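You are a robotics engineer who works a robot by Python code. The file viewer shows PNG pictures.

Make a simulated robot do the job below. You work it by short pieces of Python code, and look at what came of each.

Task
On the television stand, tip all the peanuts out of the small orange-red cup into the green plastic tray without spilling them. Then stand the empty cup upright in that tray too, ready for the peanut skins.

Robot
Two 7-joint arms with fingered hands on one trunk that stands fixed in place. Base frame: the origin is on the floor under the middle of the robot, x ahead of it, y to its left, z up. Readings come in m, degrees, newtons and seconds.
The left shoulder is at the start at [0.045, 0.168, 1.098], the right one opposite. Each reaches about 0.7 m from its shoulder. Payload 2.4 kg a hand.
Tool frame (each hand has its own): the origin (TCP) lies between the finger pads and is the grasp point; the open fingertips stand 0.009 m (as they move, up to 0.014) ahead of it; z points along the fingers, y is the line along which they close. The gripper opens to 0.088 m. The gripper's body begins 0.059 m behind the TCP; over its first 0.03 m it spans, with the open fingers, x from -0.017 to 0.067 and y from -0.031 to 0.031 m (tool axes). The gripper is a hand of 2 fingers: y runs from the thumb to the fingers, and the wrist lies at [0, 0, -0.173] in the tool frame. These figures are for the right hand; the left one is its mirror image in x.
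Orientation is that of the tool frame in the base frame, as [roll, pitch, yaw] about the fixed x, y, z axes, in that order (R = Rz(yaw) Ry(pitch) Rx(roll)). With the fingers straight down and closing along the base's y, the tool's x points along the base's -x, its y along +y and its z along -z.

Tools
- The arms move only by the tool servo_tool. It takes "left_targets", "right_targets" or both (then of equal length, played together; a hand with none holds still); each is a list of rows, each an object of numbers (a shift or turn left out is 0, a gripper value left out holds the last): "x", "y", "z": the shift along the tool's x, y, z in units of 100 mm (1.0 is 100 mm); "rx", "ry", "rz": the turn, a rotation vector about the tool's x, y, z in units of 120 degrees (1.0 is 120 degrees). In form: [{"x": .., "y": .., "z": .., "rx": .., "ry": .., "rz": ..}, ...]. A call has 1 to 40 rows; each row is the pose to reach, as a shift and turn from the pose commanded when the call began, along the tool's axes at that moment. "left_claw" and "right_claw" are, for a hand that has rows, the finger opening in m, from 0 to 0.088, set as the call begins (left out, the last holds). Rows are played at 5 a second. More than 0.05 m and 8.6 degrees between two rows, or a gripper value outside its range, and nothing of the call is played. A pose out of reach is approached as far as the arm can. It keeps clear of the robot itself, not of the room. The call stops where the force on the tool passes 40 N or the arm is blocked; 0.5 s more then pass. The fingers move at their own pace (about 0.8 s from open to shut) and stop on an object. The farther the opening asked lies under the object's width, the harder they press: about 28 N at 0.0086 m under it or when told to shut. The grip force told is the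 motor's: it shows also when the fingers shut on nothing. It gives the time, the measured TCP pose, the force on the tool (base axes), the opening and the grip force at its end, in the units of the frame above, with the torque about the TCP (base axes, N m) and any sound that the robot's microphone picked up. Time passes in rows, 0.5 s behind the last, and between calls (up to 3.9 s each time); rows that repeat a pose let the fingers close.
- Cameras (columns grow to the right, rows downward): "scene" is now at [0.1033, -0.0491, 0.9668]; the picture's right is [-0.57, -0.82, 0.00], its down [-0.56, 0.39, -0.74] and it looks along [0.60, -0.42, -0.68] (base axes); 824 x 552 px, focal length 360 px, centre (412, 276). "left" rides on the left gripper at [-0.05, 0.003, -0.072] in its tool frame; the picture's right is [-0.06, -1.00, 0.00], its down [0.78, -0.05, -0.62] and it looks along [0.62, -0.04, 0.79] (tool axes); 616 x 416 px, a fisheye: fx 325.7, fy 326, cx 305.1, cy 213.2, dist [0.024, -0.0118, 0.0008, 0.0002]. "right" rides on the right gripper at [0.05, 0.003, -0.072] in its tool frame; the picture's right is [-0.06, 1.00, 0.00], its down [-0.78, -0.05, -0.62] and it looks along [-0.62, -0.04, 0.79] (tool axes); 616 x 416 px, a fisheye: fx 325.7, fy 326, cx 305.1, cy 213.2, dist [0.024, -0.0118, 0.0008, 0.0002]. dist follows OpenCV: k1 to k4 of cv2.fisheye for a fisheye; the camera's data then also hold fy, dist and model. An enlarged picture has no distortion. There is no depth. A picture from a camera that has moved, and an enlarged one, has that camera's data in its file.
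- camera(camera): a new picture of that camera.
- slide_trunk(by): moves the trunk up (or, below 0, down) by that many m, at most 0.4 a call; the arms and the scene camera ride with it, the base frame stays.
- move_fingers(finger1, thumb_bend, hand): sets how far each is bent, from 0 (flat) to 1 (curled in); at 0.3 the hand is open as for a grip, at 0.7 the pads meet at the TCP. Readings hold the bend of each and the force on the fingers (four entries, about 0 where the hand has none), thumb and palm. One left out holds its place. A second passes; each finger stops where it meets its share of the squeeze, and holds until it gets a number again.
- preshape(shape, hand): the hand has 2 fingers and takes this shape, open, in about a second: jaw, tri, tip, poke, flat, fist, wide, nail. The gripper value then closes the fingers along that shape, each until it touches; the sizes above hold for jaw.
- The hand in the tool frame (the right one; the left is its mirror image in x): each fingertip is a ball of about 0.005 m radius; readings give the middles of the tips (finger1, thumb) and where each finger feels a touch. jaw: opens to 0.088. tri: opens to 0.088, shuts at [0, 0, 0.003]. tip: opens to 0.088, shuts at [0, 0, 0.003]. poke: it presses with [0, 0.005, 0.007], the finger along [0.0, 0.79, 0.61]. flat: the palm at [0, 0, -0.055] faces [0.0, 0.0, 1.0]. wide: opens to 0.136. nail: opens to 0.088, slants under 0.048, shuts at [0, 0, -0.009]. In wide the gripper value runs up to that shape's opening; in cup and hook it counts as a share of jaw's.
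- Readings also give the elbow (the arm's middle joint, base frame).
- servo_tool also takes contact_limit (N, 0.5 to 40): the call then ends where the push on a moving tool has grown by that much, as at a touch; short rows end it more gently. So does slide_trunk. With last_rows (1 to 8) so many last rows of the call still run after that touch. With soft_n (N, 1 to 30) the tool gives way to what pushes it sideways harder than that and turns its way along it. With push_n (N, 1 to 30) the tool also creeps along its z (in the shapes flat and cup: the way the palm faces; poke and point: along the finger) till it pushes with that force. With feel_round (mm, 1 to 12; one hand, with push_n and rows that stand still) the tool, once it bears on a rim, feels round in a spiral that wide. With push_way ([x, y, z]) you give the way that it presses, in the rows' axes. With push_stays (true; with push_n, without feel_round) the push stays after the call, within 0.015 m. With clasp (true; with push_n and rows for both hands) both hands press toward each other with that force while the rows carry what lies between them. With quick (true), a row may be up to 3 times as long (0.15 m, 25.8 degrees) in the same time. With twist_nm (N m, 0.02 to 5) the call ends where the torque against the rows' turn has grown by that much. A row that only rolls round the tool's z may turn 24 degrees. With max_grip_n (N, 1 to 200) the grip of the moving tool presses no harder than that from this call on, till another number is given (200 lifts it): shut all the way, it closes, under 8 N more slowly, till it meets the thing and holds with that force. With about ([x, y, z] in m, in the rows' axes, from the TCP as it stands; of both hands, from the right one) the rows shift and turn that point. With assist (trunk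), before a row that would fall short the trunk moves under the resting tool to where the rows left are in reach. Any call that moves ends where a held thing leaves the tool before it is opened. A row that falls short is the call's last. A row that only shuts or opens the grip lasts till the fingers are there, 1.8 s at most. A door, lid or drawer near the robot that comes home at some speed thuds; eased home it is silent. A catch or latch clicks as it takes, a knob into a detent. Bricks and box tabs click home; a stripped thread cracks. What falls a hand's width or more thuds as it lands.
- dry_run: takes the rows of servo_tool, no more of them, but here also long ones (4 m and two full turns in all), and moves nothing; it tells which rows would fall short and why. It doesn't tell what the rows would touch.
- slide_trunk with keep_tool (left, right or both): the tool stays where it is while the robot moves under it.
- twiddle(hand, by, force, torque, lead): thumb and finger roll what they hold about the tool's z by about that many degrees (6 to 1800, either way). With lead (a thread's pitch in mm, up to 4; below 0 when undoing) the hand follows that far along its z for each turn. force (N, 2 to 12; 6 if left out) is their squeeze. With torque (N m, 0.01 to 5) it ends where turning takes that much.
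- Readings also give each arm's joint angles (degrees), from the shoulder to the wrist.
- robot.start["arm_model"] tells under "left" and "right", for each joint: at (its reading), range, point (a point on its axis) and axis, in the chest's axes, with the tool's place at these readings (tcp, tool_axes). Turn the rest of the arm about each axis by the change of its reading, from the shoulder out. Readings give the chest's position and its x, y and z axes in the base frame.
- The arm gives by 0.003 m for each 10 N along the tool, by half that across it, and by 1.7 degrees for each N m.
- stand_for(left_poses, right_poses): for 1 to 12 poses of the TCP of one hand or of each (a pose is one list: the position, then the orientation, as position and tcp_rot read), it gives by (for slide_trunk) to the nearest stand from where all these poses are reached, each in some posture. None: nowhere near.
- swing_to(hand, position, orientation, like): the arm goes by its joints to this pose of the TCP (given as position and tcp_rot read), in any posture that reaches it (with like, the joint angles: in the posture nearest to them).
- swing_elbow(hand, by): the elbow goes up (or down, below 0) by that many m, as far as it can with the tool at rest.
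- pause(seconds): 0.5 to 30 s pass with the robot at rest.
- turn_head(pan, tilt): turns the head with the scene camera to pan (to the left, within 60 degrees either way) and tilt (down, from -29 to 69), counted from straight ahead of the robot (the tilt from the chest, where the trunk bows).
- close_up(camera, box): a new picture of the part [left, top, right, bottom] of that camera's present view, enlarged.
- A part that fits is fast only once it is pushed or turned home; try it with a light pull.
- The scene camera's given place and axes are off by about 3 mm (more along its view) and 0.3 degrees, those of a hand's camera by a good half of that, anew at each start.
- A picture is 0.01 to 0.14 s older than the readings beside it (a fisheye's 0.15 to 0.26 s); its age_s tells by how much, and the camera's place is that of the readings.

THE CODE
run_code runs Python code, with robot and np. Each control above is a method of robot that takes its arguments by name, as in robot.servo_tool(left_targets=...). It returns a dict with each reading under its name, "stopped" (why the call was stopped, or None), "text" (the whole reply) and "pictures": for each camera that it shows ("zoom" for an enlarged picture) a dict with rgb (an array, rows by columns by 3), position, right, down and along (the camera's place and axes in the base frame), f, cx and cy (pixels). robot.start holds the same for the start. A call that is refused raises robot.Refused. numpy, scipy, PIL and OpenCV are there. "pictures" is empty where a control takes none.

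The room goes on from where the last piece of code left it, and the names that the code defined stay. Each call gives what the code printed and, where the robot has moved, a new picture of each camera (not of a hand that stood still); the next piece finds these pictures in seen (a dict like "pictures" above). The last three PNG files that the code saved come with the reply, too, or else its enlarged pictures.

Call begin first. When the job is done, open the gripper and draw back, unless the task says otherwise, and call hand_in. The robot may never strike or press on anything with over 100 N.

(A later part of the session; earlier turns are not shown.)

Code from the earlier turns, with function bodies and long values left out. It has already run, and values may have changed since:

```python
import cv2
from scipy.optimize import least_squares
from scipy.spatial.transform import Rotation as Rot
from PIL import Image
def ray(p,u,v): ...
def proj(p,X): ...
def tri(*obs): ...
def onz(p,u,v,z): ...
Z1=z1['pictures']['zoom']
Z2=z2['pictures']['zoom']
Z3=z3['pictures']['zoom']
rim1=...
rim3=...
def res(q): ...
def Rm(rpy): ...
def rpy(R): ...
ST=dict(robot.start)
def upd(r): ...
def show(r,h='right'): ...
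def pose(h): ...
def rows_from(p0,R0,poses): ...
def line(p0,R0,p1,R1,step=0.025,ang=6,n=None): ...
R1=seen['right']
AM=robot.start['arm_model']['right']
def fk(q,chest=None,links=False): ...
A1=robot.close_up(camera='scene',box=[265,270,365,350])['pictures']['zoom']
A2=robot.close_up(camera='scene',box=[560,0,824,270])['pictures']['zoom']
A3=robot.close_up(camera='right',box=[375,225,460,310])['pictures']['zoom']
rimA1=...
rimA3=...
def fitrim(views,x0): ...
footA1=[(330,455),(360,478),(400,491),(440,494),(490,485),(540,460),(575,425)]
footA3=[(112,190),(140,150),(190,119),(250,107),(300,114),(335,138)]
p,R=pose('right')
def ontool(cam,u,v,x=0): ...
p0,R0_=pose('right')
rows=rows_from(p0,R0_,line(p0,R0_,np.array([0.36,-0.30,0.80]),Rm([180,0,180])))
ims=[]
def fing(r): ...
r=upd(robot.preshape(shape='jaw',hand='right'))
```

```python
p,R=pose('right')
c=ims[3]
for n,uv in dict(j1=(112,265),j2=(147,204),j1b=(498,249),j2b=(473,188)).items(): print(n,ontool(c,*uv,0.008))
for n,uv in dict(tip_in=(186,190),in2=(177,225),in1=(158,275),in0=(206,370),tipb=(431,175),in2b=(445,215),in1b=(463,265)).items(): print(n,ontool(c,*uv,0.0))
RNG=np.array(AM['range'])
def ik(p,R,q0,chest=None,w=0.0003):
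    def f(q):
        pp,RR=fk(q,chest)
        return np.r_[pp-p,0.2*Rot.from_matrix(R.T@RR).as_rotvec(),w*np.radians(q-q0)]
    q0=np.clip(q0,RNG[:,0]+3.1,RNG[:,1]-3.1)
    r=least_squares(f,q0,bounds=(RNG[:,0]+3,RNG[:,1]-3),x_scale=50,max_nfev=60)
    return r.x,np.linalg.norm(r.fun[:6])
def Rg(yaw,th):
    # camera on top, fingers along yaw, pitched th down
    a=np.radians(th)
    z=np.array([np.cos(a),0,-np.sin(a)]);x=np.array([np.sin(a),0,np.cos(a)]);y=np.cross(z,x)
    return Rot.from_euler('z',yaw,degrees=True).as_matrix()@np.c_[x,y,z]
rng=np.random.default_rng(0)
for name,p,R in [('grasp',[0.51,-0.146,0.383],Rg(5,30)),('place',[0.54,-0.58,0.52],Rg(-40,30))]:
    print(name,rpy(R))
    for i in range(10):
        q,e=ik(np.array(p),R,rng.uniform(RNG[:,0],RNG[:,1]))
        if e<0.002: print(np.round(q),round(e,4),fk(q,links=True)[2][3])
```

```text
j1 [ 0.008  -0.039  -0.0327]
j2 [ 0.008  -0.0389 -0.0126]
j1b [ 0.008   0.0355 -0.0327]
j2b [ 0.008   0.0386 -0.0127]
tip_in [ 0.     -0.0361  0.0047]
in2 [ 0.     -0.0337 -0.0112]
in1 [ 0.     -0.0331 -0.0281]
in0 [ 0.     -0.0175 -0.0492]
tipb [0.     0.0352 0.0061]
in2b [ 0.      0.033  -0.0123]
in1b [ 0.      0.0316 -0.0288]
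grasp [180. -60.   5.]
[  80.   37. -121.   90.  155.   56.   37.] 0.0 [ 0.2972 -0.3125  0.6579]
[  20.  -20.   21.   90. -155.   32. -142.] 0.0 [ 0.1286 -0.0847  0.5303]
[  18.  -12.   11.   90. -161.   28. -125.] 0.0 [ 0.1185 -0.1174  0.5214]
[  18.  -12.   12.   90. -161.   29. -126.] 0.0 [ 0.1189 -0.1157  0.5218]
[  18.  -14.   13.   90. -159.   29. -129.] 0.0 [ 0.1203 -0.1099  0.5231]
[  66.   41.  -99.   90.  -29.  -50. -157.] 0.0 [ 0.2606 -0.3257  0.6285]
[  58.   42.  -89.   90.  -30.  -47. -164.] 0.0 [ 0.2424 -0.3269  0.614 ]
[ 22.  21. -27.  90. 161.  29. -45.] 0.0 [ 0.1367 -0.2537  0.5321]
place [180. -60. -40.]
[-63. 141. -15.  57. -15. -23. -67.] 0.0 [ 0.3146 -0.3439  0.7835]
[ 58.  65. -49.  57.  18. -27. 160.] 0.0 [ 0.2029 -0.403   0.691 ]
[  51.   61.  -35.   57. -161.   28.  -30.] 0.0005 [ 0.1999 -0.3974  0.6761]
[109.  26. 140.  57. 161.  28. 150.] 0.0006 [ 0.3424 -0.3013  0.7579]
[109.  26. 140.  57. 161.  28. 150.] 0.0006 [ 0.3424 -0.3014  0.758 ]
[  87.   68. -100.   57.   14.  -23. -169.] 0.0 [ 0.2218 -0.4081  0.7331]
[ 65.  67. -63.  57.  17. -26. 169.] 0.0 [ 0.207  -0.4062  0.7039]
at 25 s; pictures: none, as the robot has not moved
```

```python
def Rpour(tau,th,phi,yaw):
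    a=np.radians(phi);ax=np.array([-np.sin(a),np.cos(a),0])
    C=Rot.from_rotvec(ax*np.radians(tau)).as_matrix()
    z=(C@Rg(0,th))[:,2]
    Z=Rot.from_euler('z',np.radians(yaw)-np.arctan2(z[1],z[0])).as_matrix()
    return Z@C@Rg(0,th), Z@C
q=np.array([58,65,-49,57,18,-27,160.])
for phi in (45,60):
  qq=q.copy()
  for tau in range(0,151,15):
    R_,C=Rpour(tau,30,phi,-35)
    qq,e=ik(np.array([0.56,-0.51,0.575]),R_,qq)
    d=C[:,2]
    print(phi,tau,np.round(qq),round(e,4),'dir',round(np.degrees(np.arctan2(d[1],d[0]))),'pitch',round(np.degrees(np.arcsin(-R_[2,2]))))
qpre,e=ik(np.array([0.48,-0.22,0.62]),Rg(0,45),np.array([30,40,-35,110,0,-30,140.]));print(qpre,e)
qn=np.array(ST['right_joint angles'])
for t in np.linspace(0,1,9):
    p_,R_,L=fk(qn+(qpre-qn)*t,links=True);print(p_,L[3],L[5])
```

```text
45 0 [ 58.  70. -46.  79.  20. -42. 159.] 0.0 dir 0 pitch 30
45 15 [ 66.  69. -50.  75.  38. -47. 130.] 0.0 dir 18 pitch 40
45 30 [ 73.  67. -52.  69.  49. -53. 102.] 0.0 dir 30 pitch 48
45 45 [ 77.  66. -55.  66.  54. -56.  74.] 0.0 dir 48 pitch 52
45 60 [ 78.  66. -58.  66.  54. -55.  52.] 0.0 dir 67 pitch 51
45 75 [ 78.  69. -62.  71.  49. -49.  38.] 0.0 dir 83 pitch 46
45 90 [ 75.  72. -64.  76.  36. -43.  35.] 0.0 dir 94 pitch 38
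45 105 [ 70.  73. -65.  80.  15. -39.  42.] 0.0 dir 101 pitch 28
45 120 [ 64.  72. -64.  80. -10. -40.  53.] 0.0 dir 105 pitch 16
45 135 [ 61.  69. -65.  77. -33. -45.  62.] 0.0 dir 107 pitch 5
45 150 [ 60.  64. -68.  69. -50. -53.  68.] 0.0 dir 107 pitch -7
60 0 [ 58.  70. -46.  79.  20. -42. 159.] 0.0 dir 0 pitch 30
60 15 [ 65.  70. -51.  77.  33. -44. 133.] 0.0 dir 34 pitch 37
60 30 [ 70.  70. -54.  75.  40. -46. 110.] 0.0 dir 46 pitch 41
60 45 [ 72.  70. -58.  74.  41. -46.  90.] 0.0 dir 59 pitch 41
60 60 [ 73.  71. -62.  76.  38. -44.  76.] 0.0 dir 71 pitch 39
60 75 [ 72.  72. -64.  78.  27. -41.  69.] 0.0 dir 81 pitch 33
60 90 [ 70.  73. -66.  80.  11. -39.  70.] 0.0 dir 89 pitch 26
60 105 [ 66.  72. -66.  80.  -9. -40.  74.] 0.0 dir 93 pitch 17
60 120 [ 63.  70. -68.  78. -28. -44.  79.] 0.0 dir 96 pitch 7
60 135 [ 62.  66. -70.  72. -43. -51.  81.] 0.0 dir 96 pitch -3
60 150 [ 62.  61. -73.  64. -55. -58.  80.] 0.0 dir 95 pitch -13
[ 47.8262  60.5908 -28.1639 132.7604  36.2618 -80.0802 140.6931] 2.682769530122074e-06
[ 0.3552 -0.2998  0.6518] [ 0.1427 -0.4271  0.8616] [ 0.3563 -0.3003  0.8249]
[ 0.3648 -0.3083  0.6385] [ 0.1367 -0.4337  0.836 ] [ 0.3514 -0.3059  0.811 ]
[ 0.3765 -0.3113  0.6259] [ 0.1344 -0.4374  0.8095] [ 0.3484 -0.3066  0.7966]
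[ 0.3904 -0.3088  0.615 ] [ 0.136  -0.438   0.7829] [ 0.3473 -0.3024  0.7826]
[ 0.4065 -0.3009  0.607 ] [ 0.1412 -0.4356  0.7568] [ 0.3479 -0.2936  0.7697]
[ 0.4243 -0.2877  0.6026] [ 0.15   -0.4302  0.7319] [ 0.3499 -0.2805  0.7588]
[ 0.4432 -0.2695  0.6029] [ 0.1621 -0.4219  0.7089] [ 0.3526 -0.2636  0.7503]
[ 0.4621 -0.2468  0.6086] [ 0.1771 -0.4108  0.6884] [ 0.3554 -0.2432  0.7448]
[ 0.48 -0.22  0.62] [ 0.1945 -0.397   0.6709] [ 0.3576 -0.22    0.7424]
at 25 s; pictures: none, as the robot has not moved
```

```python
r=upd(robot.swing_to(hand='right',position=[0.48,-0.22,0.62],orientation=[float(a) for a in rpy(Rg(0,45))],like=[float(a) for a in qpre]));show(r)
r=upd(robot.turn_head(pan=-25,tilt=25))
```

```text
stopped: None
  time_s 28.5
  right_position [0.4796, -0.2193, 0.6195]
  right_tcp_rot [179.9, -45.2, -0.1]
  right_ft_force [0.1, 0.1, -0.5]
  right_torque [0.01, -0.02, -0.02]
  right_grip_width 0.0879
  right_grip_force 0.0
  right_joint angles [47.6, 61.6, -27.9, 134.2, 36.3, -80.2, 141.7]
  right_elbow [0.1907, -0.3977, 0.6735]
  right_finger forces [0.1, 0.0, 0.0, 0.0, 0.1, 0.0]
  chest position [0.0926, -0.0004, 0.793]
at 30 s; pictures: scene, right
```

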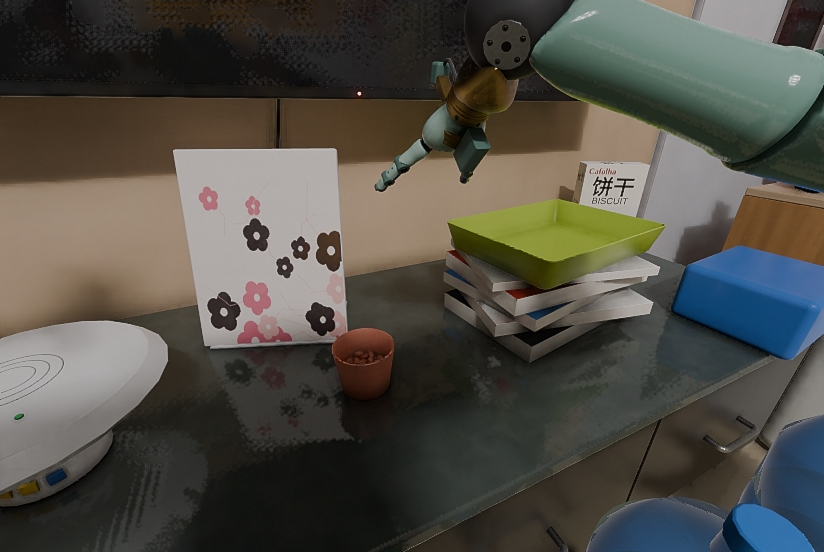

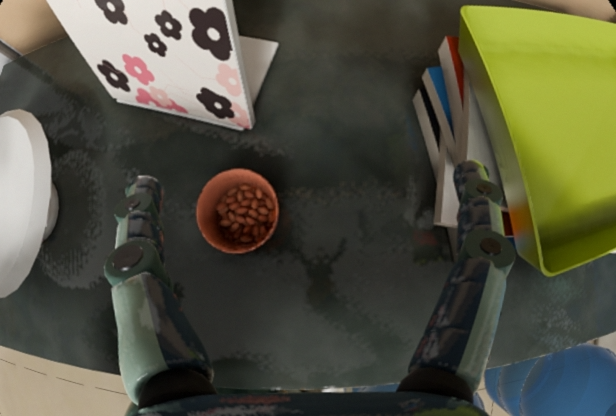

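```python
S3=seen['scene'];R3=seen['right'];P3=pose('right')
B1=robot.close_up(camera='scene',box=[365,20,565,200])['pictures']['zoom']
B2=robot.close_up(camera='scene',box=[435,180,675,370])['pictures']['zoom']
B3=robot.close_up(camera='right',box=[180,155,295,270])['pictures']['zoom']
```

```text
at 30 s; pictures: 040_zoom.png, 041_zoom.png, 042_zoom.png
```

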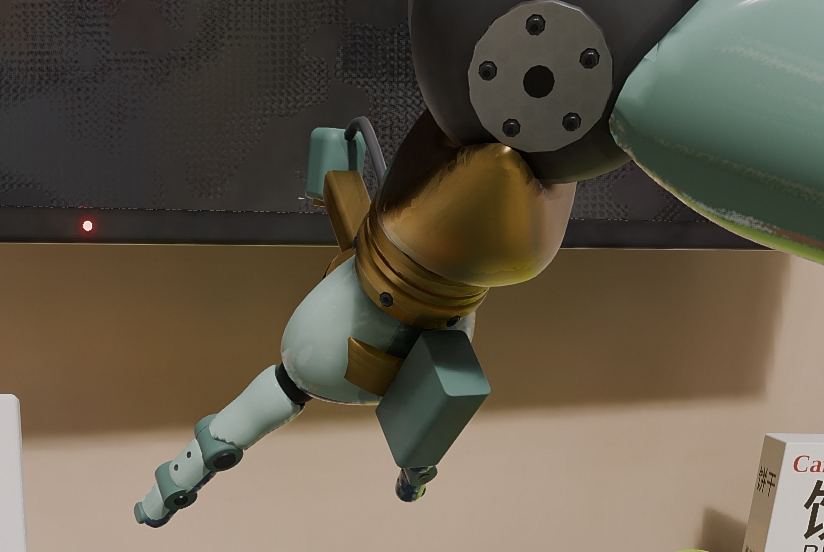

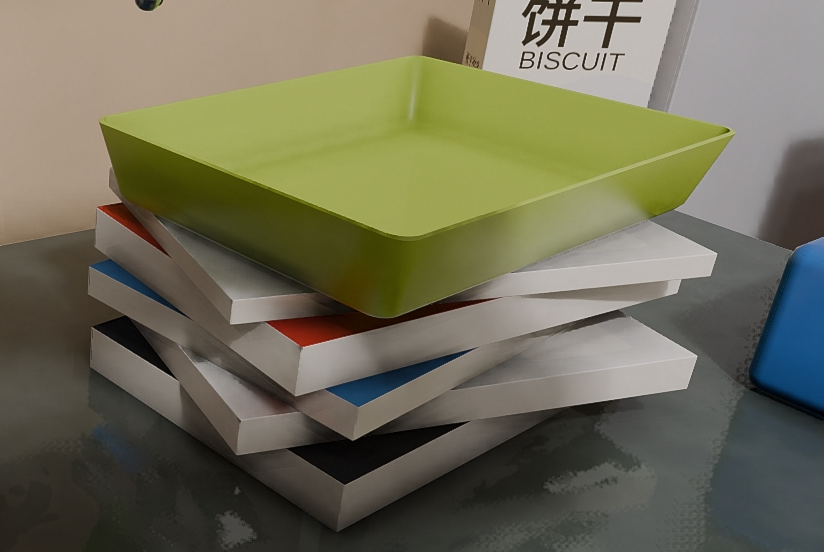

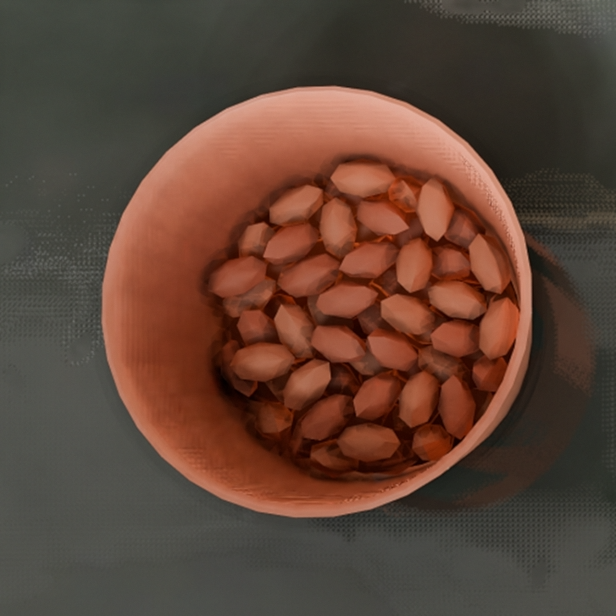

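```python
rimB3=[(103,310),(118,228),(170,150),(240,103),(322,86),(400,100),(470,148),(518,220),(532,310),(518,385),(470,454),(400,499),(325,517),(245,504),(175,462),(122,392)]
print(fitrim([(Z3,rim3),(A3,rimA3),(B3,rimB3)],[0.51,-0.145,0.405,0.04]))
print(fitrim([(Z1,rim1),(A1,rimA1),(Z3,rim3),(A3,rimA3),(B3,rimB3)],[0.51,-0.145,0.405,0.04]))
print('NL rim',tri((B2,406,239),(Z2,380,369)))
print('NL bottom',tri((B2,384,318),(Z2,375,401)))
print('FL rim',tri((B2,100,121),(Z2,162,218)))
print('NR rim',tri((B2,735,131),(Z2,641,185)))
print('FR rim',tri((B2,415,56),(Z2,424,82)))
print('FR floor',tri((B2,412,124),(Z2,422,140)))
print('top book corner',tri((B2,233,300),(Z2,270,390)))
print('book bottom',tri((B2,337,532),(Z2,355,524)))
# box on the hand: two views in the tool frame
def totool(cam,p,R):
    c=dict(cam);c['position']=R.T@(cam['position']-p)
    for k in('right','down','along'):c[k]=R.T@cam[k]
    return c
TA=totool(A2,np.array([0.1958,-0.2987,0.6676]),Rm([-180,-4.7,-180]));TB=totool(B1,*P3)
print('box front outer -y',tri((TA,364,218),(TB,398,468)),tri((TA,364,218),(TB,437,465)))
print('box rear outer',tri((TA,393,106),(TB,447,396)),tri((TA,393,106),(TB,491,392)))
def ony(c,u,v,y):
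    o,d=ray(c,u,v);return o+d*(y-o[1])/d[1]
for y in (-0.012,-0.009):
  print([ony(TB,*uv,y) for uv in[(398,468),(447,396),(422,333),(376,410)]])
  print([ony(TB,*uv,-y) for uv in[(437,465),(491,392),(466,331)]])
print('cam',[ony(TA,*uv,0.0) for uv in[(745,290),(824,250),(810,190),(815,140)]])
print('wrist',[ony(TB,*uv,0.0) for uv in[(520,283),(572,230),(590,175),(410,30)]])
```

```text
(array([ 0.506 , -0.1472,  0.4097,  0.0399]), np.float64(0.0015682687547635549))
(array([ 0.5078, -0.1461,  0.4092,  0.0401]), np.float64(0.003470895419247569))
NL rim (array([ 0.4377, -0.3762,  0.5152]), [0.0008, 0.0008])
NL bottom (array([ 0.4527, -0.3888,  0.4666]), [0.0003, 0.0003])
FL rim (array([ 0.6529, -0.3485,  0.5128]), [0.0003, 0.0003])
NR rim (array([ 0.4792, -0.6674,  0.5144]), [0.0001, 0.0001])
FR rim (array([ 0.6913, -0.6359,  0.5153]), [0.0007, 0.0007])
FR floor (array([ 0.6723, -0.6235,  0.471 ]), [0.0002, 0.0002])
top book corner (array([ 0.5031, -0.3396,  0.4636]), [0.0005, 0.0005])
book bottom (array([ 0.4471, -0.3768,  0.3491]), [0.0002, 0.0002])
box front outer -y (array([-0.0432, -0.0067, -0.069 ]), [0.0054, 0.0054]) (array([-0.0412,  0.0036, -0.0707]), [0.0021, 0.0021])
box rear outer (array([-0.0448, -0.0088, -0.101 ]), [0.0052, 0.0052]) (array([-0.0416,  0.0032, -0.1018]), [0.0019, 0.0019])
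[array([-0.0409, -0.012 , -0.0732]), array([-0.041 , -0.012 , -0.1027]), array([-0.0217, -0.012 , -0.1033]), array([-0.0219, -0.012 , -0.0737])]
[array([-0.0315,  0.012 , -0.0593]), array([-0.0319,  0.012 , -0.0916]), array([-0.0117,  0.012 , -0.0922])]
[array([-0.0382, -0.009 , -0.0692]), array([-0.0383, -0.009 , -0.0992]), array([-0.0187, -0.009 , -0.0998]), array([-0.0188, -0.009 , -0.0698])]
[array([-0.034,  0.009, -0.063]), array([-0.0344,  0.009 , -0.0948]), array([-0.0146,  0.009 , -0.0954])]
cam [array([ 0.0545,  0.    , -0.0701]), array([ 0.0633,  0.    , -0.0811]), array([ 0.0554,  0.    , -0.0922]), array([ 0.0515,  0.    , -0.1015])]
wrist [array([-0.0293,  0.    , -0.1277]), array([-0.0334,  0.    , -0.1472]), array([-0.0287,  0.    , -0.1574]), array([ 0.0512,  0.    , -0.1297])]
at 30 s; pictures: none, as the robot has not moved
```

```python
CUP=np.array([0.507,-0.1468]);TH=30
RG=Rg(5,TH)
PG=np.r_[CUP,0.385]+0.003*RG[:,2]
r=upd(robot.preshape(shape='wide',hand='right'))
p0,R0_=pose('right')
pre=PG-0.09*RG[:,2]
mid=np.array([0.44,-0.165,0.52])
poses=line(p0,R0_,mid,RG,step=0.02)+line(mid,RG,pre,RG,step=0.015)
rows=rows_from(p0,R0_,poses)
d=robot.dry_run(right_targets=rows)['text'];print(d)
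if d.startswith('every'):
    r=upd(robot.servo_tool(right_targets=rows,right_claw=0.112));show(r)
```

```text
every row is in reach
right fingertips at the last pose, as now bent (base frame): [[0.428, -0.225, 0.435], [0.413, -0.082, 0.436]]
stopped: None
  time_s 34.3
  right_position [0.4313, -0.1555, 0.4295]
  right_tcp_rot [-179.6, -59.8, 4.7]
  right_ft_force [0.5, -0.2, -1.2]
  right_torque [-0.02, 0.0, -0.01]
  right_grip_width 0.1126
  right_grip_force 0.2
  right_joint angles [9.1, 37.2, -31.6, 116.8, -25.2, -41.6, 149.9]
  right_elbow [0.0848, -0.3194, 0.5647]
  right_finger forces [0.0, 0.0, 0.0, 0.1, 0.1, 0.0]
  chest position [0.0932, 0.0002, 0.7945]
at 34 s; pictures: scene, right
```

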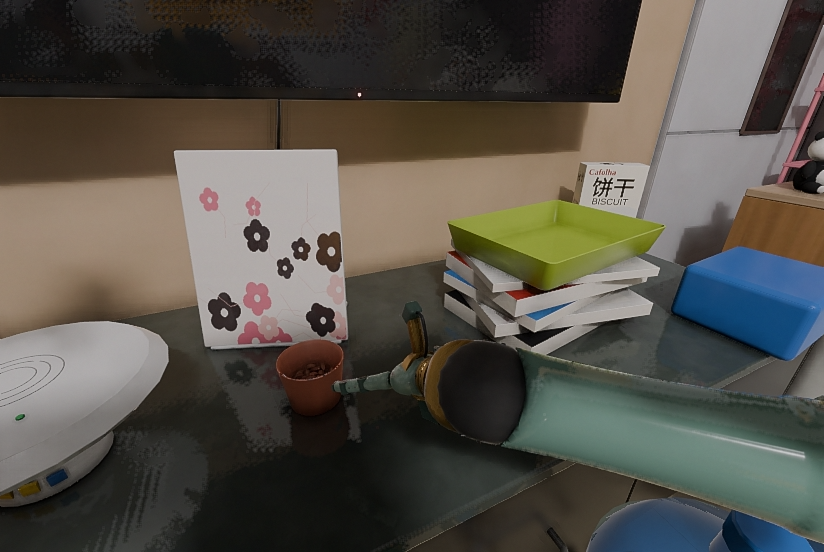

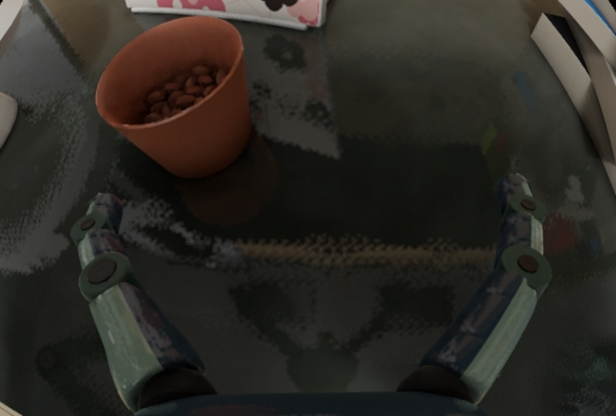

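```python
print(r['text'])
S4=seen['scene'];R4=seen['right']
r=upd(robot.pause(seconds=2));print(r['text'])
C1=robot.close_up(camera='scene',box=[260,330,380,430])['pictures']['zoom']
C2=robot.close_up(camera='right',box=[85,5,270,190])['pictures']['zoom']
C3=robot.close_up(camera='scene',box=[150,300,480,520])['pictures']['zoom']
```

```text
time_s: 34.3
left_position: [0.3577, 0.2, 0.6797]
left_tcp_rot: [179.9, -0.3, 180.0]
left_ft_force: [0.0, 0.6, -0.8]
left_torque: [0.03, 0.01, 0.0]
left_grip_width: 0.0879
left_grip_force: 0.1
left_shape: jaw
left_bend: [0.3, 0.3]
left_finger forces: [0.1, 0.0, 0.0, 0.1, 0.0, 0.0]
left_fingertips: [[-0.0001, 0.0484, 0.0023], [-0.0005, -0.0503, 0.0026]]
left_joint angles: [85.6, 61.9, -43.3, 133.2, -82.0, 115.5, -21.7]
left_elbow: [0.2478, 0.3982, 0.7412]
right_position: [0.4313, -0.1555, 0.4295]
right_tcp_rot: [-179.6, -59.8, 4.7]
right_ft_force: [0.5, -0.2, -1.2]
right_torque: [-0.02, 0.0, -0.01]
right_grip_width: 0.1126
right_grip_force: 0.2
right_shape: wide
right_bend: [0.14, 0.02]
right_finger forces: [0.0, 0.0, 0.0, 0.1, 0.1, 0.0]
right_fingertips: [[0.0002, 0.061, -0.0048], [0.0001, -0.0607, -0.0051]]
right_joint angles: [9.1, 37.2, -31.6, 116.8, -25.2, -41.6, 149.9]
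right_elbow: [0.0848, -0.3194, 0.5647]
right joints allow a turn about the tool's z of: [70.0, -360.0]
trunk travel left (down, up): [-0.023, 0.827]
chest position: [0.0932, 0.0002, 0.7945]
chest axes: [[0.9326, -0.0001, -0.361], [0.0, 1.0, -0.0003], [0.361, 0.0003, 0.9326]]
head pan, tilt: [-25.0, 25.0]
time_s: 36.3
left_position: [0.3576, 0.2, 0.6797]
left_tcp_rot: [179.9, -0.3, -179.9]
left_ft_force: [-0.2, 0.4, 0.3]
left_mean force: [-0.19, -0.29, -0.33]
left_torque: [0.02, 0.0, -0.02]
left_grip_width: 0.0879
left_grip_force: 0.0
left_shape: jaw
left_bend: [0.3, 0.3]
left_finger forces: [0.0, 0.0, 0.1, 0.0, 0.0, 0.0]
left_fingertips: [[-0.0001, 0.0484, 0.0023], [-0.0005, -0.0503, 0.0026]]
left_joint angles: [85.6, 61.9, -43.3, 133.2, -82.0, 115.5, -21.7]
left_elbow: [0.2478, 0.3982, 0.7412]
right_position: [0.4312, -0.1555, 0.4295]
right_tcp_rot: [-179.6, -59.8, 4.7]
right_ft_force: [-0.7, -0.4, 0.2]
right_mean force: [-0.01, -0.02, -0.02]
right_torque: [-0.01, 0.02, 0.02]
right_grip_width: 0.1126
right_grip_force: 0.0
right_shape: wide
right_bend: [0.14, 0.02]
right_finger forces: [0.0, 0.2, 0.1, 0.0, 0.0, 0.0]
right_fingertips: [[0.0002, 0.061, -0.0048], [0.0001, -0.0607, -0.0051]]
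right_joint angles: [9.1, 37.1, -31.6, 116.8, -25.2, -41.7, 149.9]
right_elbow: [0.0848, -0.3194, 0.5647]
trunk travel left (down, up): [-0.023, 0.827]
chest position: [0.0932, 0.0002, 0.7945]
chest axes: [[0.9326, -0.0001, -0.361], [0.0, 1.0, -0.0003], [0.361, 0.0003, 0.9326]]
head pan, tilt: [-25.0, 25.0]
at 36 s; pictures: scene, 048_zoom.png, 049_zoom.png, 050_zoom.png
```

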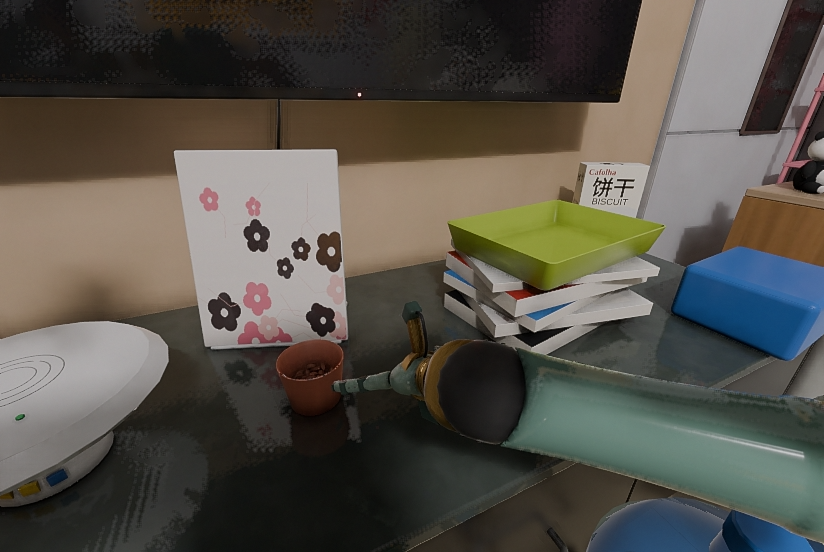

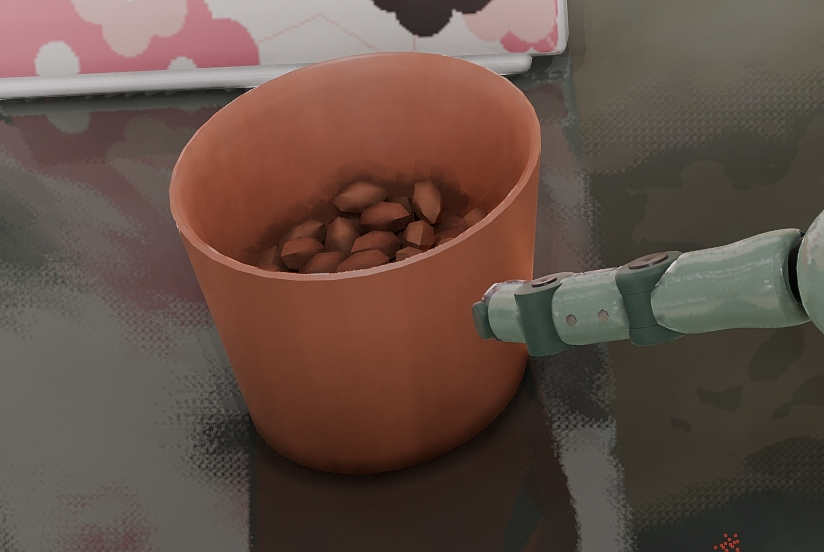

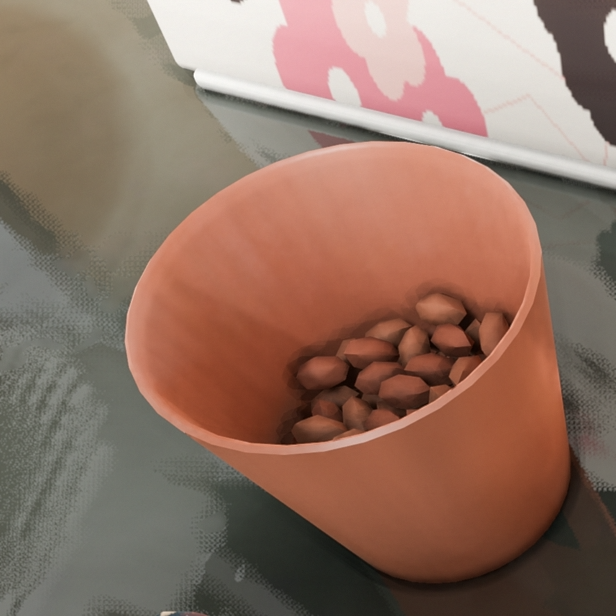

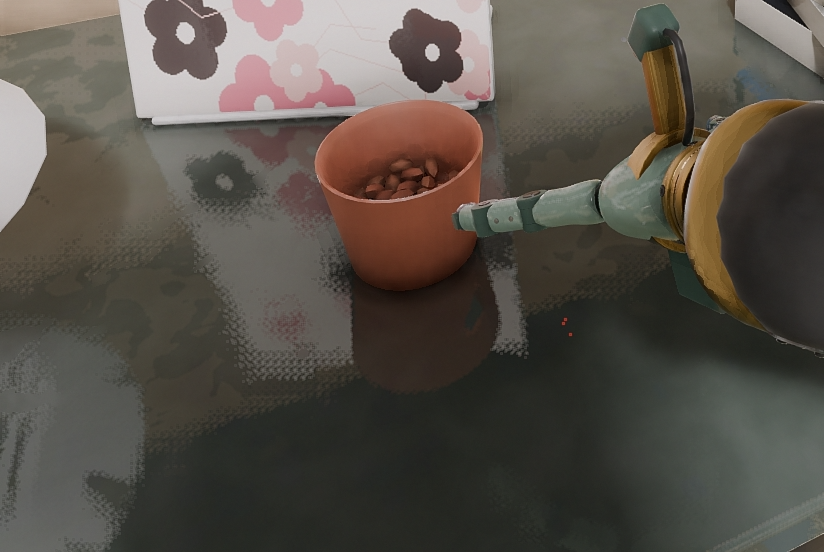

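```python
rimC1=[(169,195),(182,152),(225,107),(280,75),(340,57),(410,52),(470,62),(520,90),(541,135),(528,180),(480,228),(410,264),(320,280),(245,272),(190,240)]
rimC2=[(125,335),(140,280),(185,220),(250,172),(320,148),(390,141),(460,153),(515,192),(542,250),(530,310),(485,372),(420,420),(350,446),(280,454),(210,443),(148,398)]
print(fitrim([(C1,rimC1),(C2,rimC2)],[0.5,-0.09,0.41,0.04]))
for z in (0.408,0.41,0.412):
  for p,pts in [(C1,rimC1),(C2,rimC2)]:
    X=np.array([onz(p,u,v,z) for u,v in pts])
    f=least_squares(lambda q:np.hypot(X[:,0]-q[0],X[:,1]-q[1])-q[2],[.5,-.09,.04]);print(z,f.x,round(np.abs(f.fun).max(),4))
footC1=[(256,428),(285,456),(330,472),(380,474),(440,460),(490,428),(520,388)]
footC2=[(385,572),(420,583),(460,580),(510,562),(550,527),(568,490)]
for z in (0.343,0.346,0.349):
  for p,pts in [(C1,footC1),(C2,footC2)]:
    X=np.array([onz(p,u,v,z) for u,v in pts])
    f=least_squares(lambda q:np.hypot(X[:,0]-q[0],X[:,1]-q[1])-q[2],[.5,-.09,.03]);print('foot',z,f.x,round(np.abs(f.fun).max(),4))
```

```text
(array([ 0.5173, -0.078 ,  0.4061,  0.0414]), np.float64(0.0021120046030119674))
0.408 [ 0.5163 -0.0773  0.0407] 0.0003
0.408 [ 0.5139 -0.08    0.0409] 0.0006
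0.41 [ 0.5136 -0.077   0.0404] 0.0003
0.41 [ 0.5116 -0.0816  0.0401] 0.0006
0.412 [ 0.5109 -0.0768  0.0401] 0.0003
0.412 [ 0.5092 -0.0833  0.0393] 0.0006
foot 0.343 [ 0.5175 -0.0779  0.0326] 0.0005
foot 0.343 [ 0.5148 -0.0795  0.0329] 0.0002
foot 0.346 [ 0.5142 -0.0776  0.0324] 0.0005
foot 0.346 [ 0.5126 -0.081   0.0323] 0.0002
foot 0.349 [ 0.5109 -0.0773  0.0321] 0.0005
foot 0.349 [ 0.5105 -0.0825  0.0317] 0.0002
at 36 s; pictures: none, as the robot has not moved
```

```python
CUP=np.array([0.512,-0.081])
RG=Rg(10,TH)
PG=np.r_[CUP,0.384]+0.003*RG[:,2]
def go(poses,**kw):
    p0,R0_=pose('right')
    rows=rows_from(p0,R0_,poses)
    d=robot.dry_run(right_targets=rows)['text']
    if not d.startswith('every'):
        print('DRY:',d);return None
    r=upd(robot.servo_tool(right_targets=rows,**kw));show(r);return r
def goto(p,R,step=0.015,ang=5,**kw):
    return go(line(*pose('right'),np.array(p),R,step=step,ang=ang),**kw)
def overlay(cam,c,zr=0.41,zf=0.346,name='ov.png'):
    im=cam['rgb'].copy();a=np.linspace(0,2*np.pi,48)
    for z,rr in((zr,0.040),(zf,0.0324)):
        for u,v in proj(cam,np.c_[c[0]+rr*np.cos(a),c[1]+rr*np.sin(a),np.full(48,z)]):
            cv2.circle(im,(int(round(u)),int(round(v))),1,(0,255,255),-1)
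    Image.fromarray(im).resize((im.shape[1]*2,im.shape[0]*2)).save(name)
r=goto(PG-0.08*RG[:,2],RG,step=0.012)
overlay(robot.camera(camera='right')['pictures']['right'],CUP)
```

```text
stopped: None
  time_s 37.9
  right_position [0.4462, -0.0905, 0.4218]
  right_tcp_rot [179.7, -60.0, 10.3]
  right_ft_force [-0.2, -0.5, 0.2]
  right_torque [-0.02, 0.0, -0.01]
  right_grip_width 0.1126
  right_grip_force 0.1
  right_joint angles [16.5, 28.5, -39.0, 111.1, -26.1, -42.8, 144.1]
  right_elbow [0.1124, -0.2846, 0.5393]
  right_finger forces [0.1, 0.0, 0.0, 0.1, 0.0, 0.0]
  chest position [0.0932, 0.0005, 0.7948]
at 38 s; pictures: scene, right, ov.png
```

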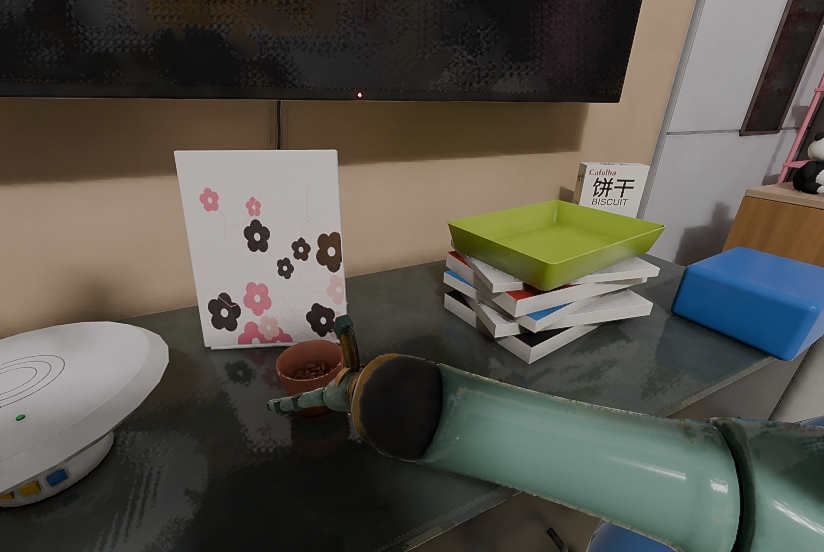

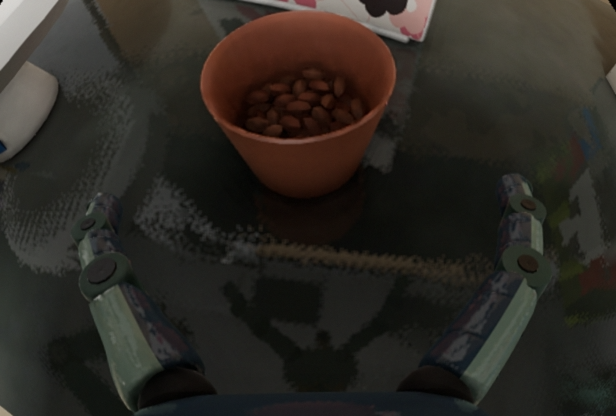

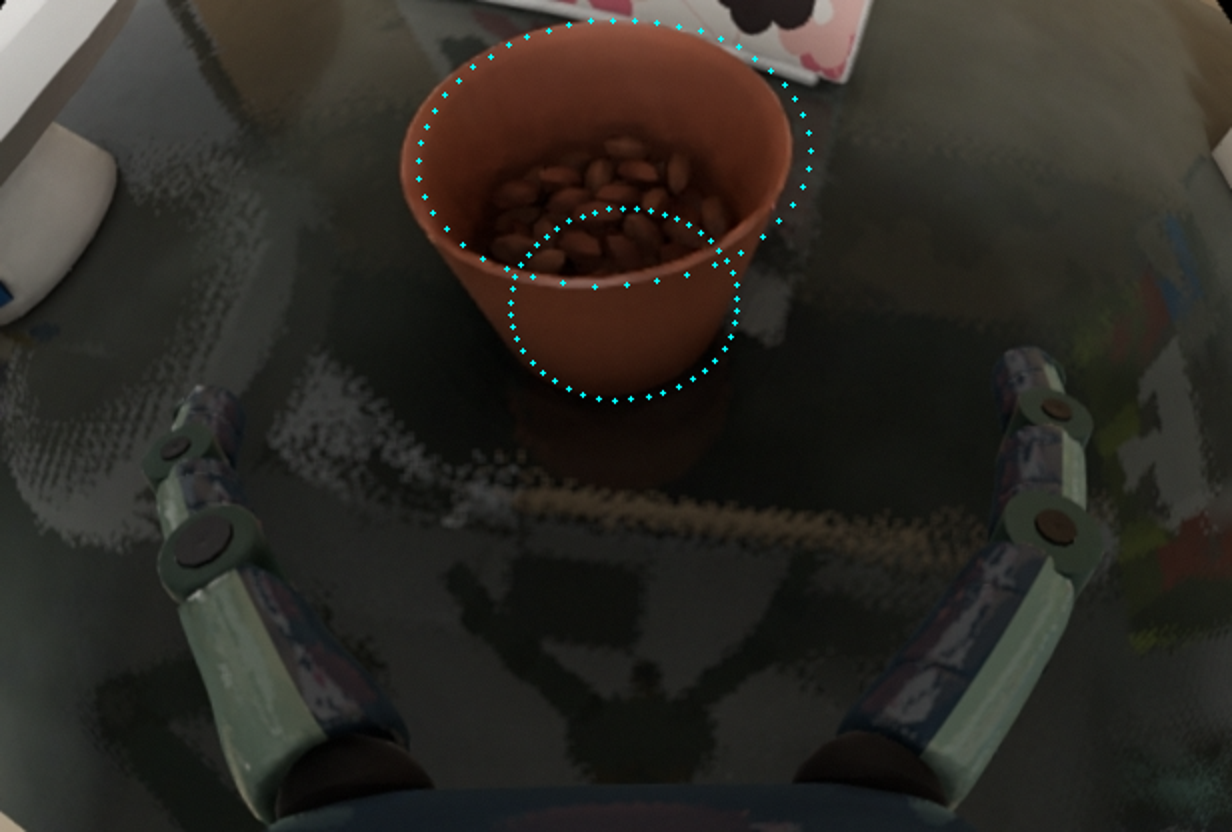

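```python
D=robot.camera(camera='right')['pictures']['right']
rimD=np.array([(401,163),(412,120),(455,72),(520,37),(605,20),(690,33),(755,72),(785,115),(792,150),(778,200),(735,245),(665,278),(580,289),(500,276),(440,245),(410,205)])/2-0.25
X=np.array([onz(D,u,v,0.41) for u,v in rimD])
f=least_squares(lambda q:np.hypot(X[:,0]-q[0],X[:,1]-q[1])-q[2],[.5,-.09,.04]);print(f.x,np.abs(f.fun).max())
p,R=pose('right')
print('cup in tool',R.T@(np.r_[f.x[:2],0.384]-p))
print('hinges',[ontool(D,*uv,0.008) for uv in[(103,270),(528,263),(88,223),(528,204)]])
CUP=f.x[:2];PG=np.r_[CUP,0.384]+0.003*RG[:,2]
r=goto(PG-0.03*RG[:,2],RG,step=0.008,contact_limit=4)
overlay(robot.camera(camera='right')['pictures']['right'],CUP)
```

```text
[ 0.5111 -0.0774  0.04  ] 0.0004225109351652448
cup in tool [ 0.0004 -0.0017  0.0762]
hinges [array([ 0.008 , -0.0414, -0.0315]), array([ 0.008 ,  0.0442, -0.0347]), array([ 0.008 , -0.0554, -0.0153]), array([ 0.008 ,  0.0552, -0.0164])]
stopped: None
  time_s 40.2
  right_position [0.4889, -0.0816, 0.3978]
  right_tcp_rot [179.7, -60.1, 10.3]
  right_ft_force [0.1, -0.2, -1.7]
  right_torque [0.0, -0.01, 0.0]
  right_grip_width 0.1126
  right_grip_force 0.0
  right_joint angles [24.2, 23.2, -40.0, 97.6, -25.4, -37.5, 144.4]
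  right_elbow [0.1457, -0.2589, 0.5341]
  right_finger forces [0.0, 0.0, 0.1, 0.0, 0.1, 0.0]
  chest position [0.0935, 0.0005, 0.7943]
at 40 s; pictures: scene, right, ov.png
```

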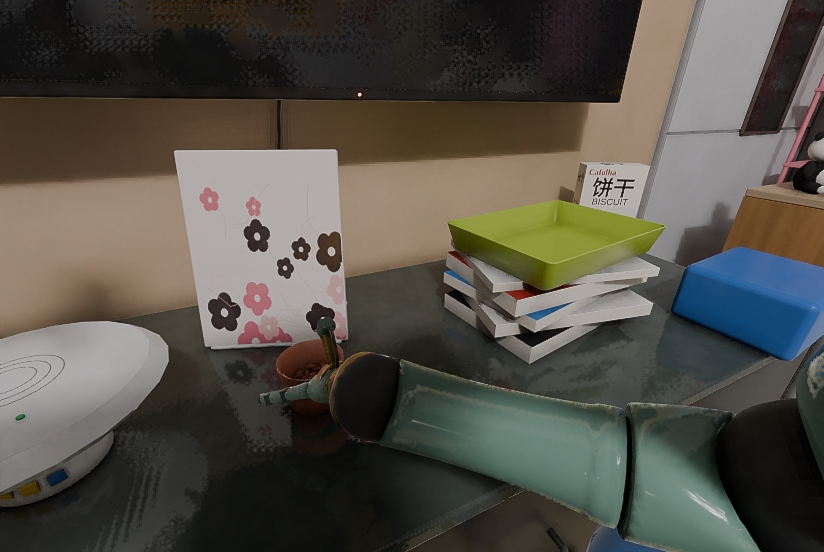

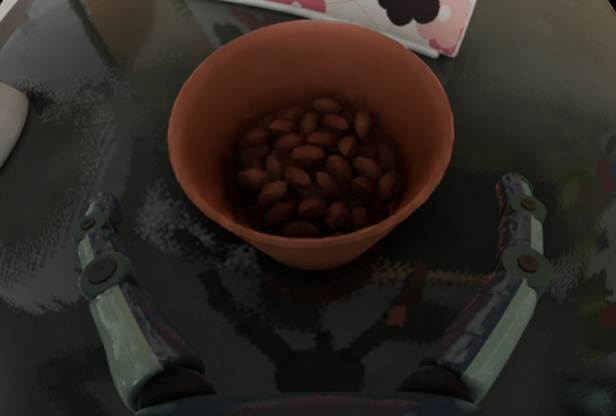

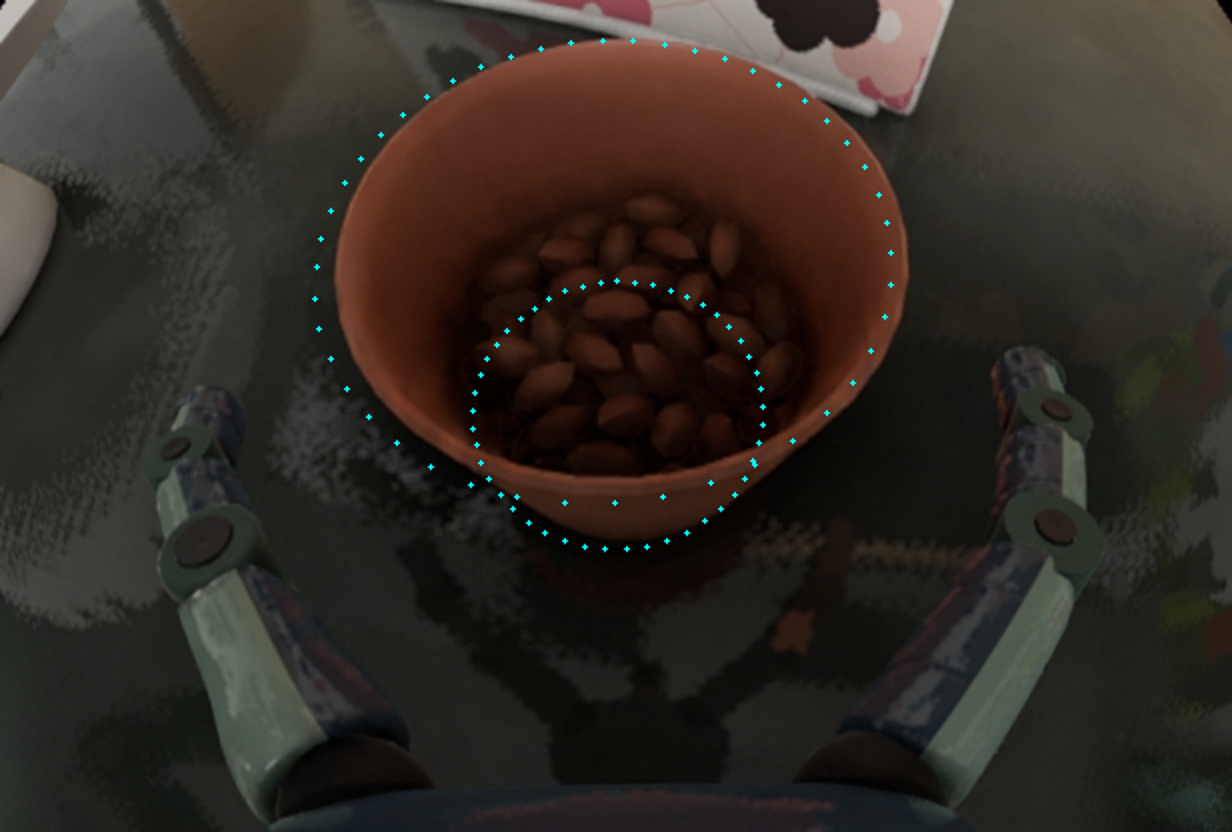

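```python
D=robot.camera(camera='right')['pictures']['right']
rimD=np.array([(335,275),(350,195),(410,118),(510,62),(630,40),(740,60),(830,115),(890,190),(908,265),(890,345),(830,415),(730,475),(610,492),(500,475),(410,428),(355,355)])/2-0.25
def res(q):
    X=np.array([onz(D,u,v,q[2]) for u,v in rimD]);return np.hypot(X[:,0]-q[0],X[:,1]-q[1])-0.040
f=least_squares(res,[0.512,-0.08,0.41]);print(f.x,np.abs(f.fun).max())
p,R=pose('right')
ct=R.T@(f.x-[0,0,0.026]-p);print('cup mid in tool',ct)
tgt=p+R@(ct+[0,0,0.003])
r=goto(tgt,R,step=0.006,contact_limit=3)
```

```text
[ 0.5127 -0.0797  0.4091] 0.0006464510974716203
cup mid in tool [-0.0009  0.0023  0.0279]
stopped: None
  time_s 41.9
  right_position [0.515, -0.078, 0.3808]
  right_tcp_rot [179.8, -60.0, 10.3]
  right_ft_force [-0.1, 0.1, 0.1]
  right_torque [0.0, -0.01, 0.01]
  right_grip_width 0.1126
  right_grip_force 0.0
  right_joint angles [28.6, 19.4, -39.5, 87.6, -25.6, -32.6, 144.4]
  right_elbow [0.1636, -0.2407, 0.5309]
  right_finger forces [0.0, 0.1, 0.0, 0.0, 0.3, 0.0]
  chest position [0.0935, 0.0006, 0.7943]
at 42 s; pictures: scene, right
```

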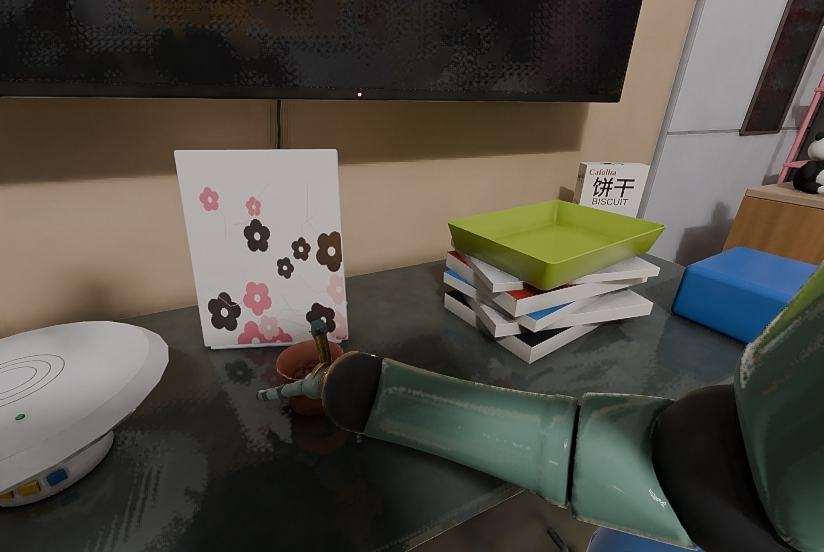

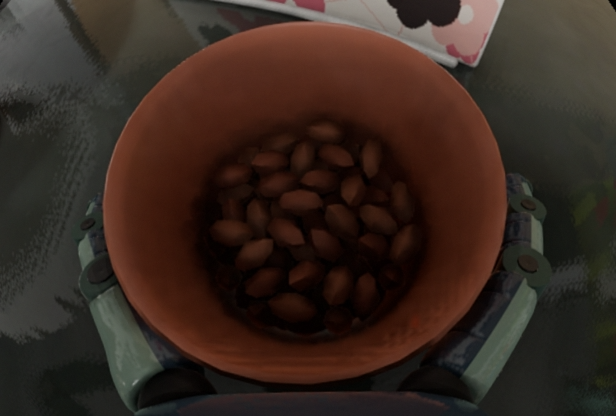

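```python
def rimfit(D,pts,x0=None):
    # circle of r=0.040 in the tool frame: centre and axis
    p,R=pose('right');T=totool(D,p,R)
    rays=[ray(T,u,v) for u,v in pts]
    def axis(q): 
        n=np.array([np.cos(q[3])*np.cos(q[4]),np.sin(q[4]),-np.sin(q[3])*np.cos(q[4])]);return n
    def res(q):
        n=axis(q);o=[]
        for a,d in rays:
            X=a+d*((q[:3]-a)@n)/(d@n);o.append(np.linalg.norm(X-q[:3])-0.040)
        return o
    f=least_squares(res,[0.022,0,-0.016,np.radians(30),0] if x0 is None else x0)
    return f.x[:3],axis(f.x),np.degrees(f.x[3:]),np.abs(f.fun).max()
D=robot.camera(camera='right')['pictures']['right']
rimD=[(103,215),(112,155),(150,92),(215,43),(310,21),(400,41),(460,85),(497,145),(507,205),(492,275),(440,340),(380,372),(300,385),(220,372),(160,336),(120,280)]
print(rimfit(D,rimD))
r=upd(robot.servo_tool(right_targets=[{}]*3,right_claw=0.092,max_grip_n=6));show(r)
r=upd(robot.servo_tool(right_targets=[{}]*10,right_claw=0.04,max_grip_n=6));print(r['text'])
```

```text
(array([ 0.024 ,  0.0027, -0.0182]), array([ 0.8697,  0.0081, -0.4936]), array([29.5787,  0.4659]), np.float64(0.0003887005705499949))
stopped: None
  time_s 43.4
  right_position [0.5149, -0.0781, 0.3807]
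  right_tcp_rot [179.8, -60.0, 10.3]
  right_ft_force [0.7, -0.2, 0.4]
  right_torque [-0.02, 0.03, -0.01]
  right_grip_width 0.0918
  right_grip_force 0.1
  right_joint angles [28.6, 19.5, -39.5, 87.6, -25.6, -32.6, 144.4]
  right_elbow [0.1636, -0.2407, 0.5309]
  right_finger forces [0.0, 0.0, 0.0, 0.0, 0.1, 0.0]
  chest position [0.0935, 0.0005, 0.7943]
time_s: 46.1
left_position: [0.3579, 0.2008, 0.6797]
left_tcp_rot: [-180.0, -0.3, -179.9]
left_ft_force: [-0.2, 0.3, -0.5]
left_mean force: [-0.18, 0.05, 0.01]
left_torque: [0.04, 0.0, 0.02]
left_grip_width: 0.0879
left_grip_force: 0.1
left_shape: jaw
left_bend: [0.3, 0.3]
left_finger forces: [0.0, 0.0, 0.1, 0.0, 0.0, 0.0]
left_fingertips: [[-0.0001, 0.0484, 0.0023], [-0.0005, -0.0503, 0.0026]]
left_joint angles: [85.6, 62.0, -43.2, 133.3, -81.9, 115.5, -21.6]
left_elbow: [0.2478, 0.3982, 0.7412]
right_position: [0.5149, -0.0781, 0.3806]
right_tcp_rot: [179.8, -60.0, 10.3]
right_ft_force: [-0.7, -0.1, 0.9]
right_mean force: [-0.02, -0.17, 0.03]
right_torque: [-0.03, -0.01, -0.02]
right_grip_width: 0.0651
right_grip_force: 6.5
right_shape: wide
right_bend: [0.41, 0.4]
right_finger forces: [6.0, 0.1, 0.1, 0.1, 5.8, 0.1]
right_fingertips: [[0.0, 0.0376, 0.0035], [0.0004, -0.0394, 0.0029]]
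right_touch: [[-0.0003, 0.035, 0.003], [0.0, -0.035, -0.0009]]
right_joint angles: [28.5, 19.4, -39.5, 87.6, -25.6, -32.5, 144.4]
right_elbow: [0.1636, -0.2407, 0.5309]
right joints allow a turn about the tool's z of: [60.0, -360.0]
trunk travel left (down, up): [-0.023, 0.827]
chest position: [0.0936, 0.0005, 0.7943]
chest axes: [[0.9324, -0.0002, -0.3615], [0.0, 1.0, -0.0007], [0.3615, 0.0006, 0.9324]]
head pan, tilt: [-25.0, 25.0]
at 46 s; pictures: scene, right
```

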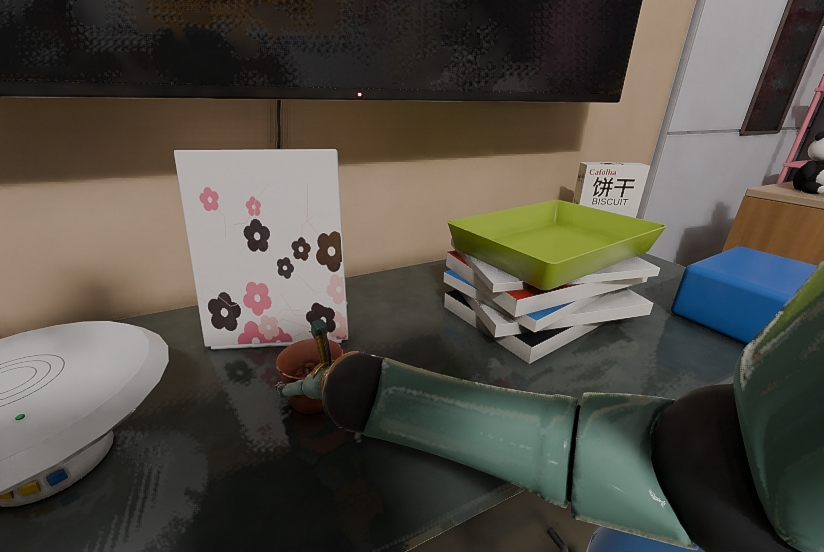

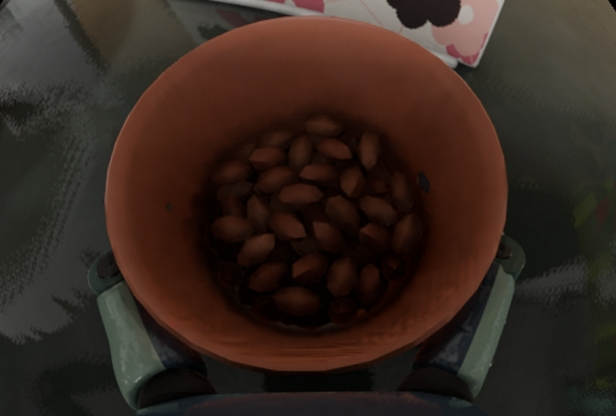

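```python
G0=robot.camera(camera='right')['pictures']['right']
r=upd(robot.servo_tool(right_targets=[{}]*6,right_claw=0.04,max_grip_n=12));show(r)
G1=robot.camera(camera='right')['pictures']['right']
r=upd(robot.pause(seconds=2));print(r['right_mean force'],r['right_touch'],r['right_grip_width'])
G2=robot.camera(camera='right')['pictures']['right']
Image.fromarray(np.hstack([g['rgb'] for g in (G0,G1,G2)])).save('g.png')
```

```text
stopped: None
  time_s 47.4
  right_position [0.515, -0.0781, 0.3805]
  right_tcp_rot [179.8, -60.0, 10.3]
  right_ft_force [0.1, 0.0, -0.9]
  right_torque [0.01, 0.01, -0.01]
  right_grip_width 0.0638
  right_grip_force 11.7
  right_joint angles [28.5, 19.4, -39.5, 87.5, -25.6, -32.5, 144.4]
  right_elbow [0.1636, -0.2407, 0.5309]
  right_finger forces [12.8, 0.1, 0.1, 0.0, 12.6, 0.0]
  chest position [0.0936, 0.0005, 0.7943]
  right_touch [[0.0003, 0.0345, 0.0027], [-0.0002, -0.035, -0.0017]]
[-0.05, -0.01, 0.03] [[0.0005, 0.035, 0.0033], [0.0003, -0.0355, -0.0014]] 0.0638
at 49 s; pictures: scene, g.png
```

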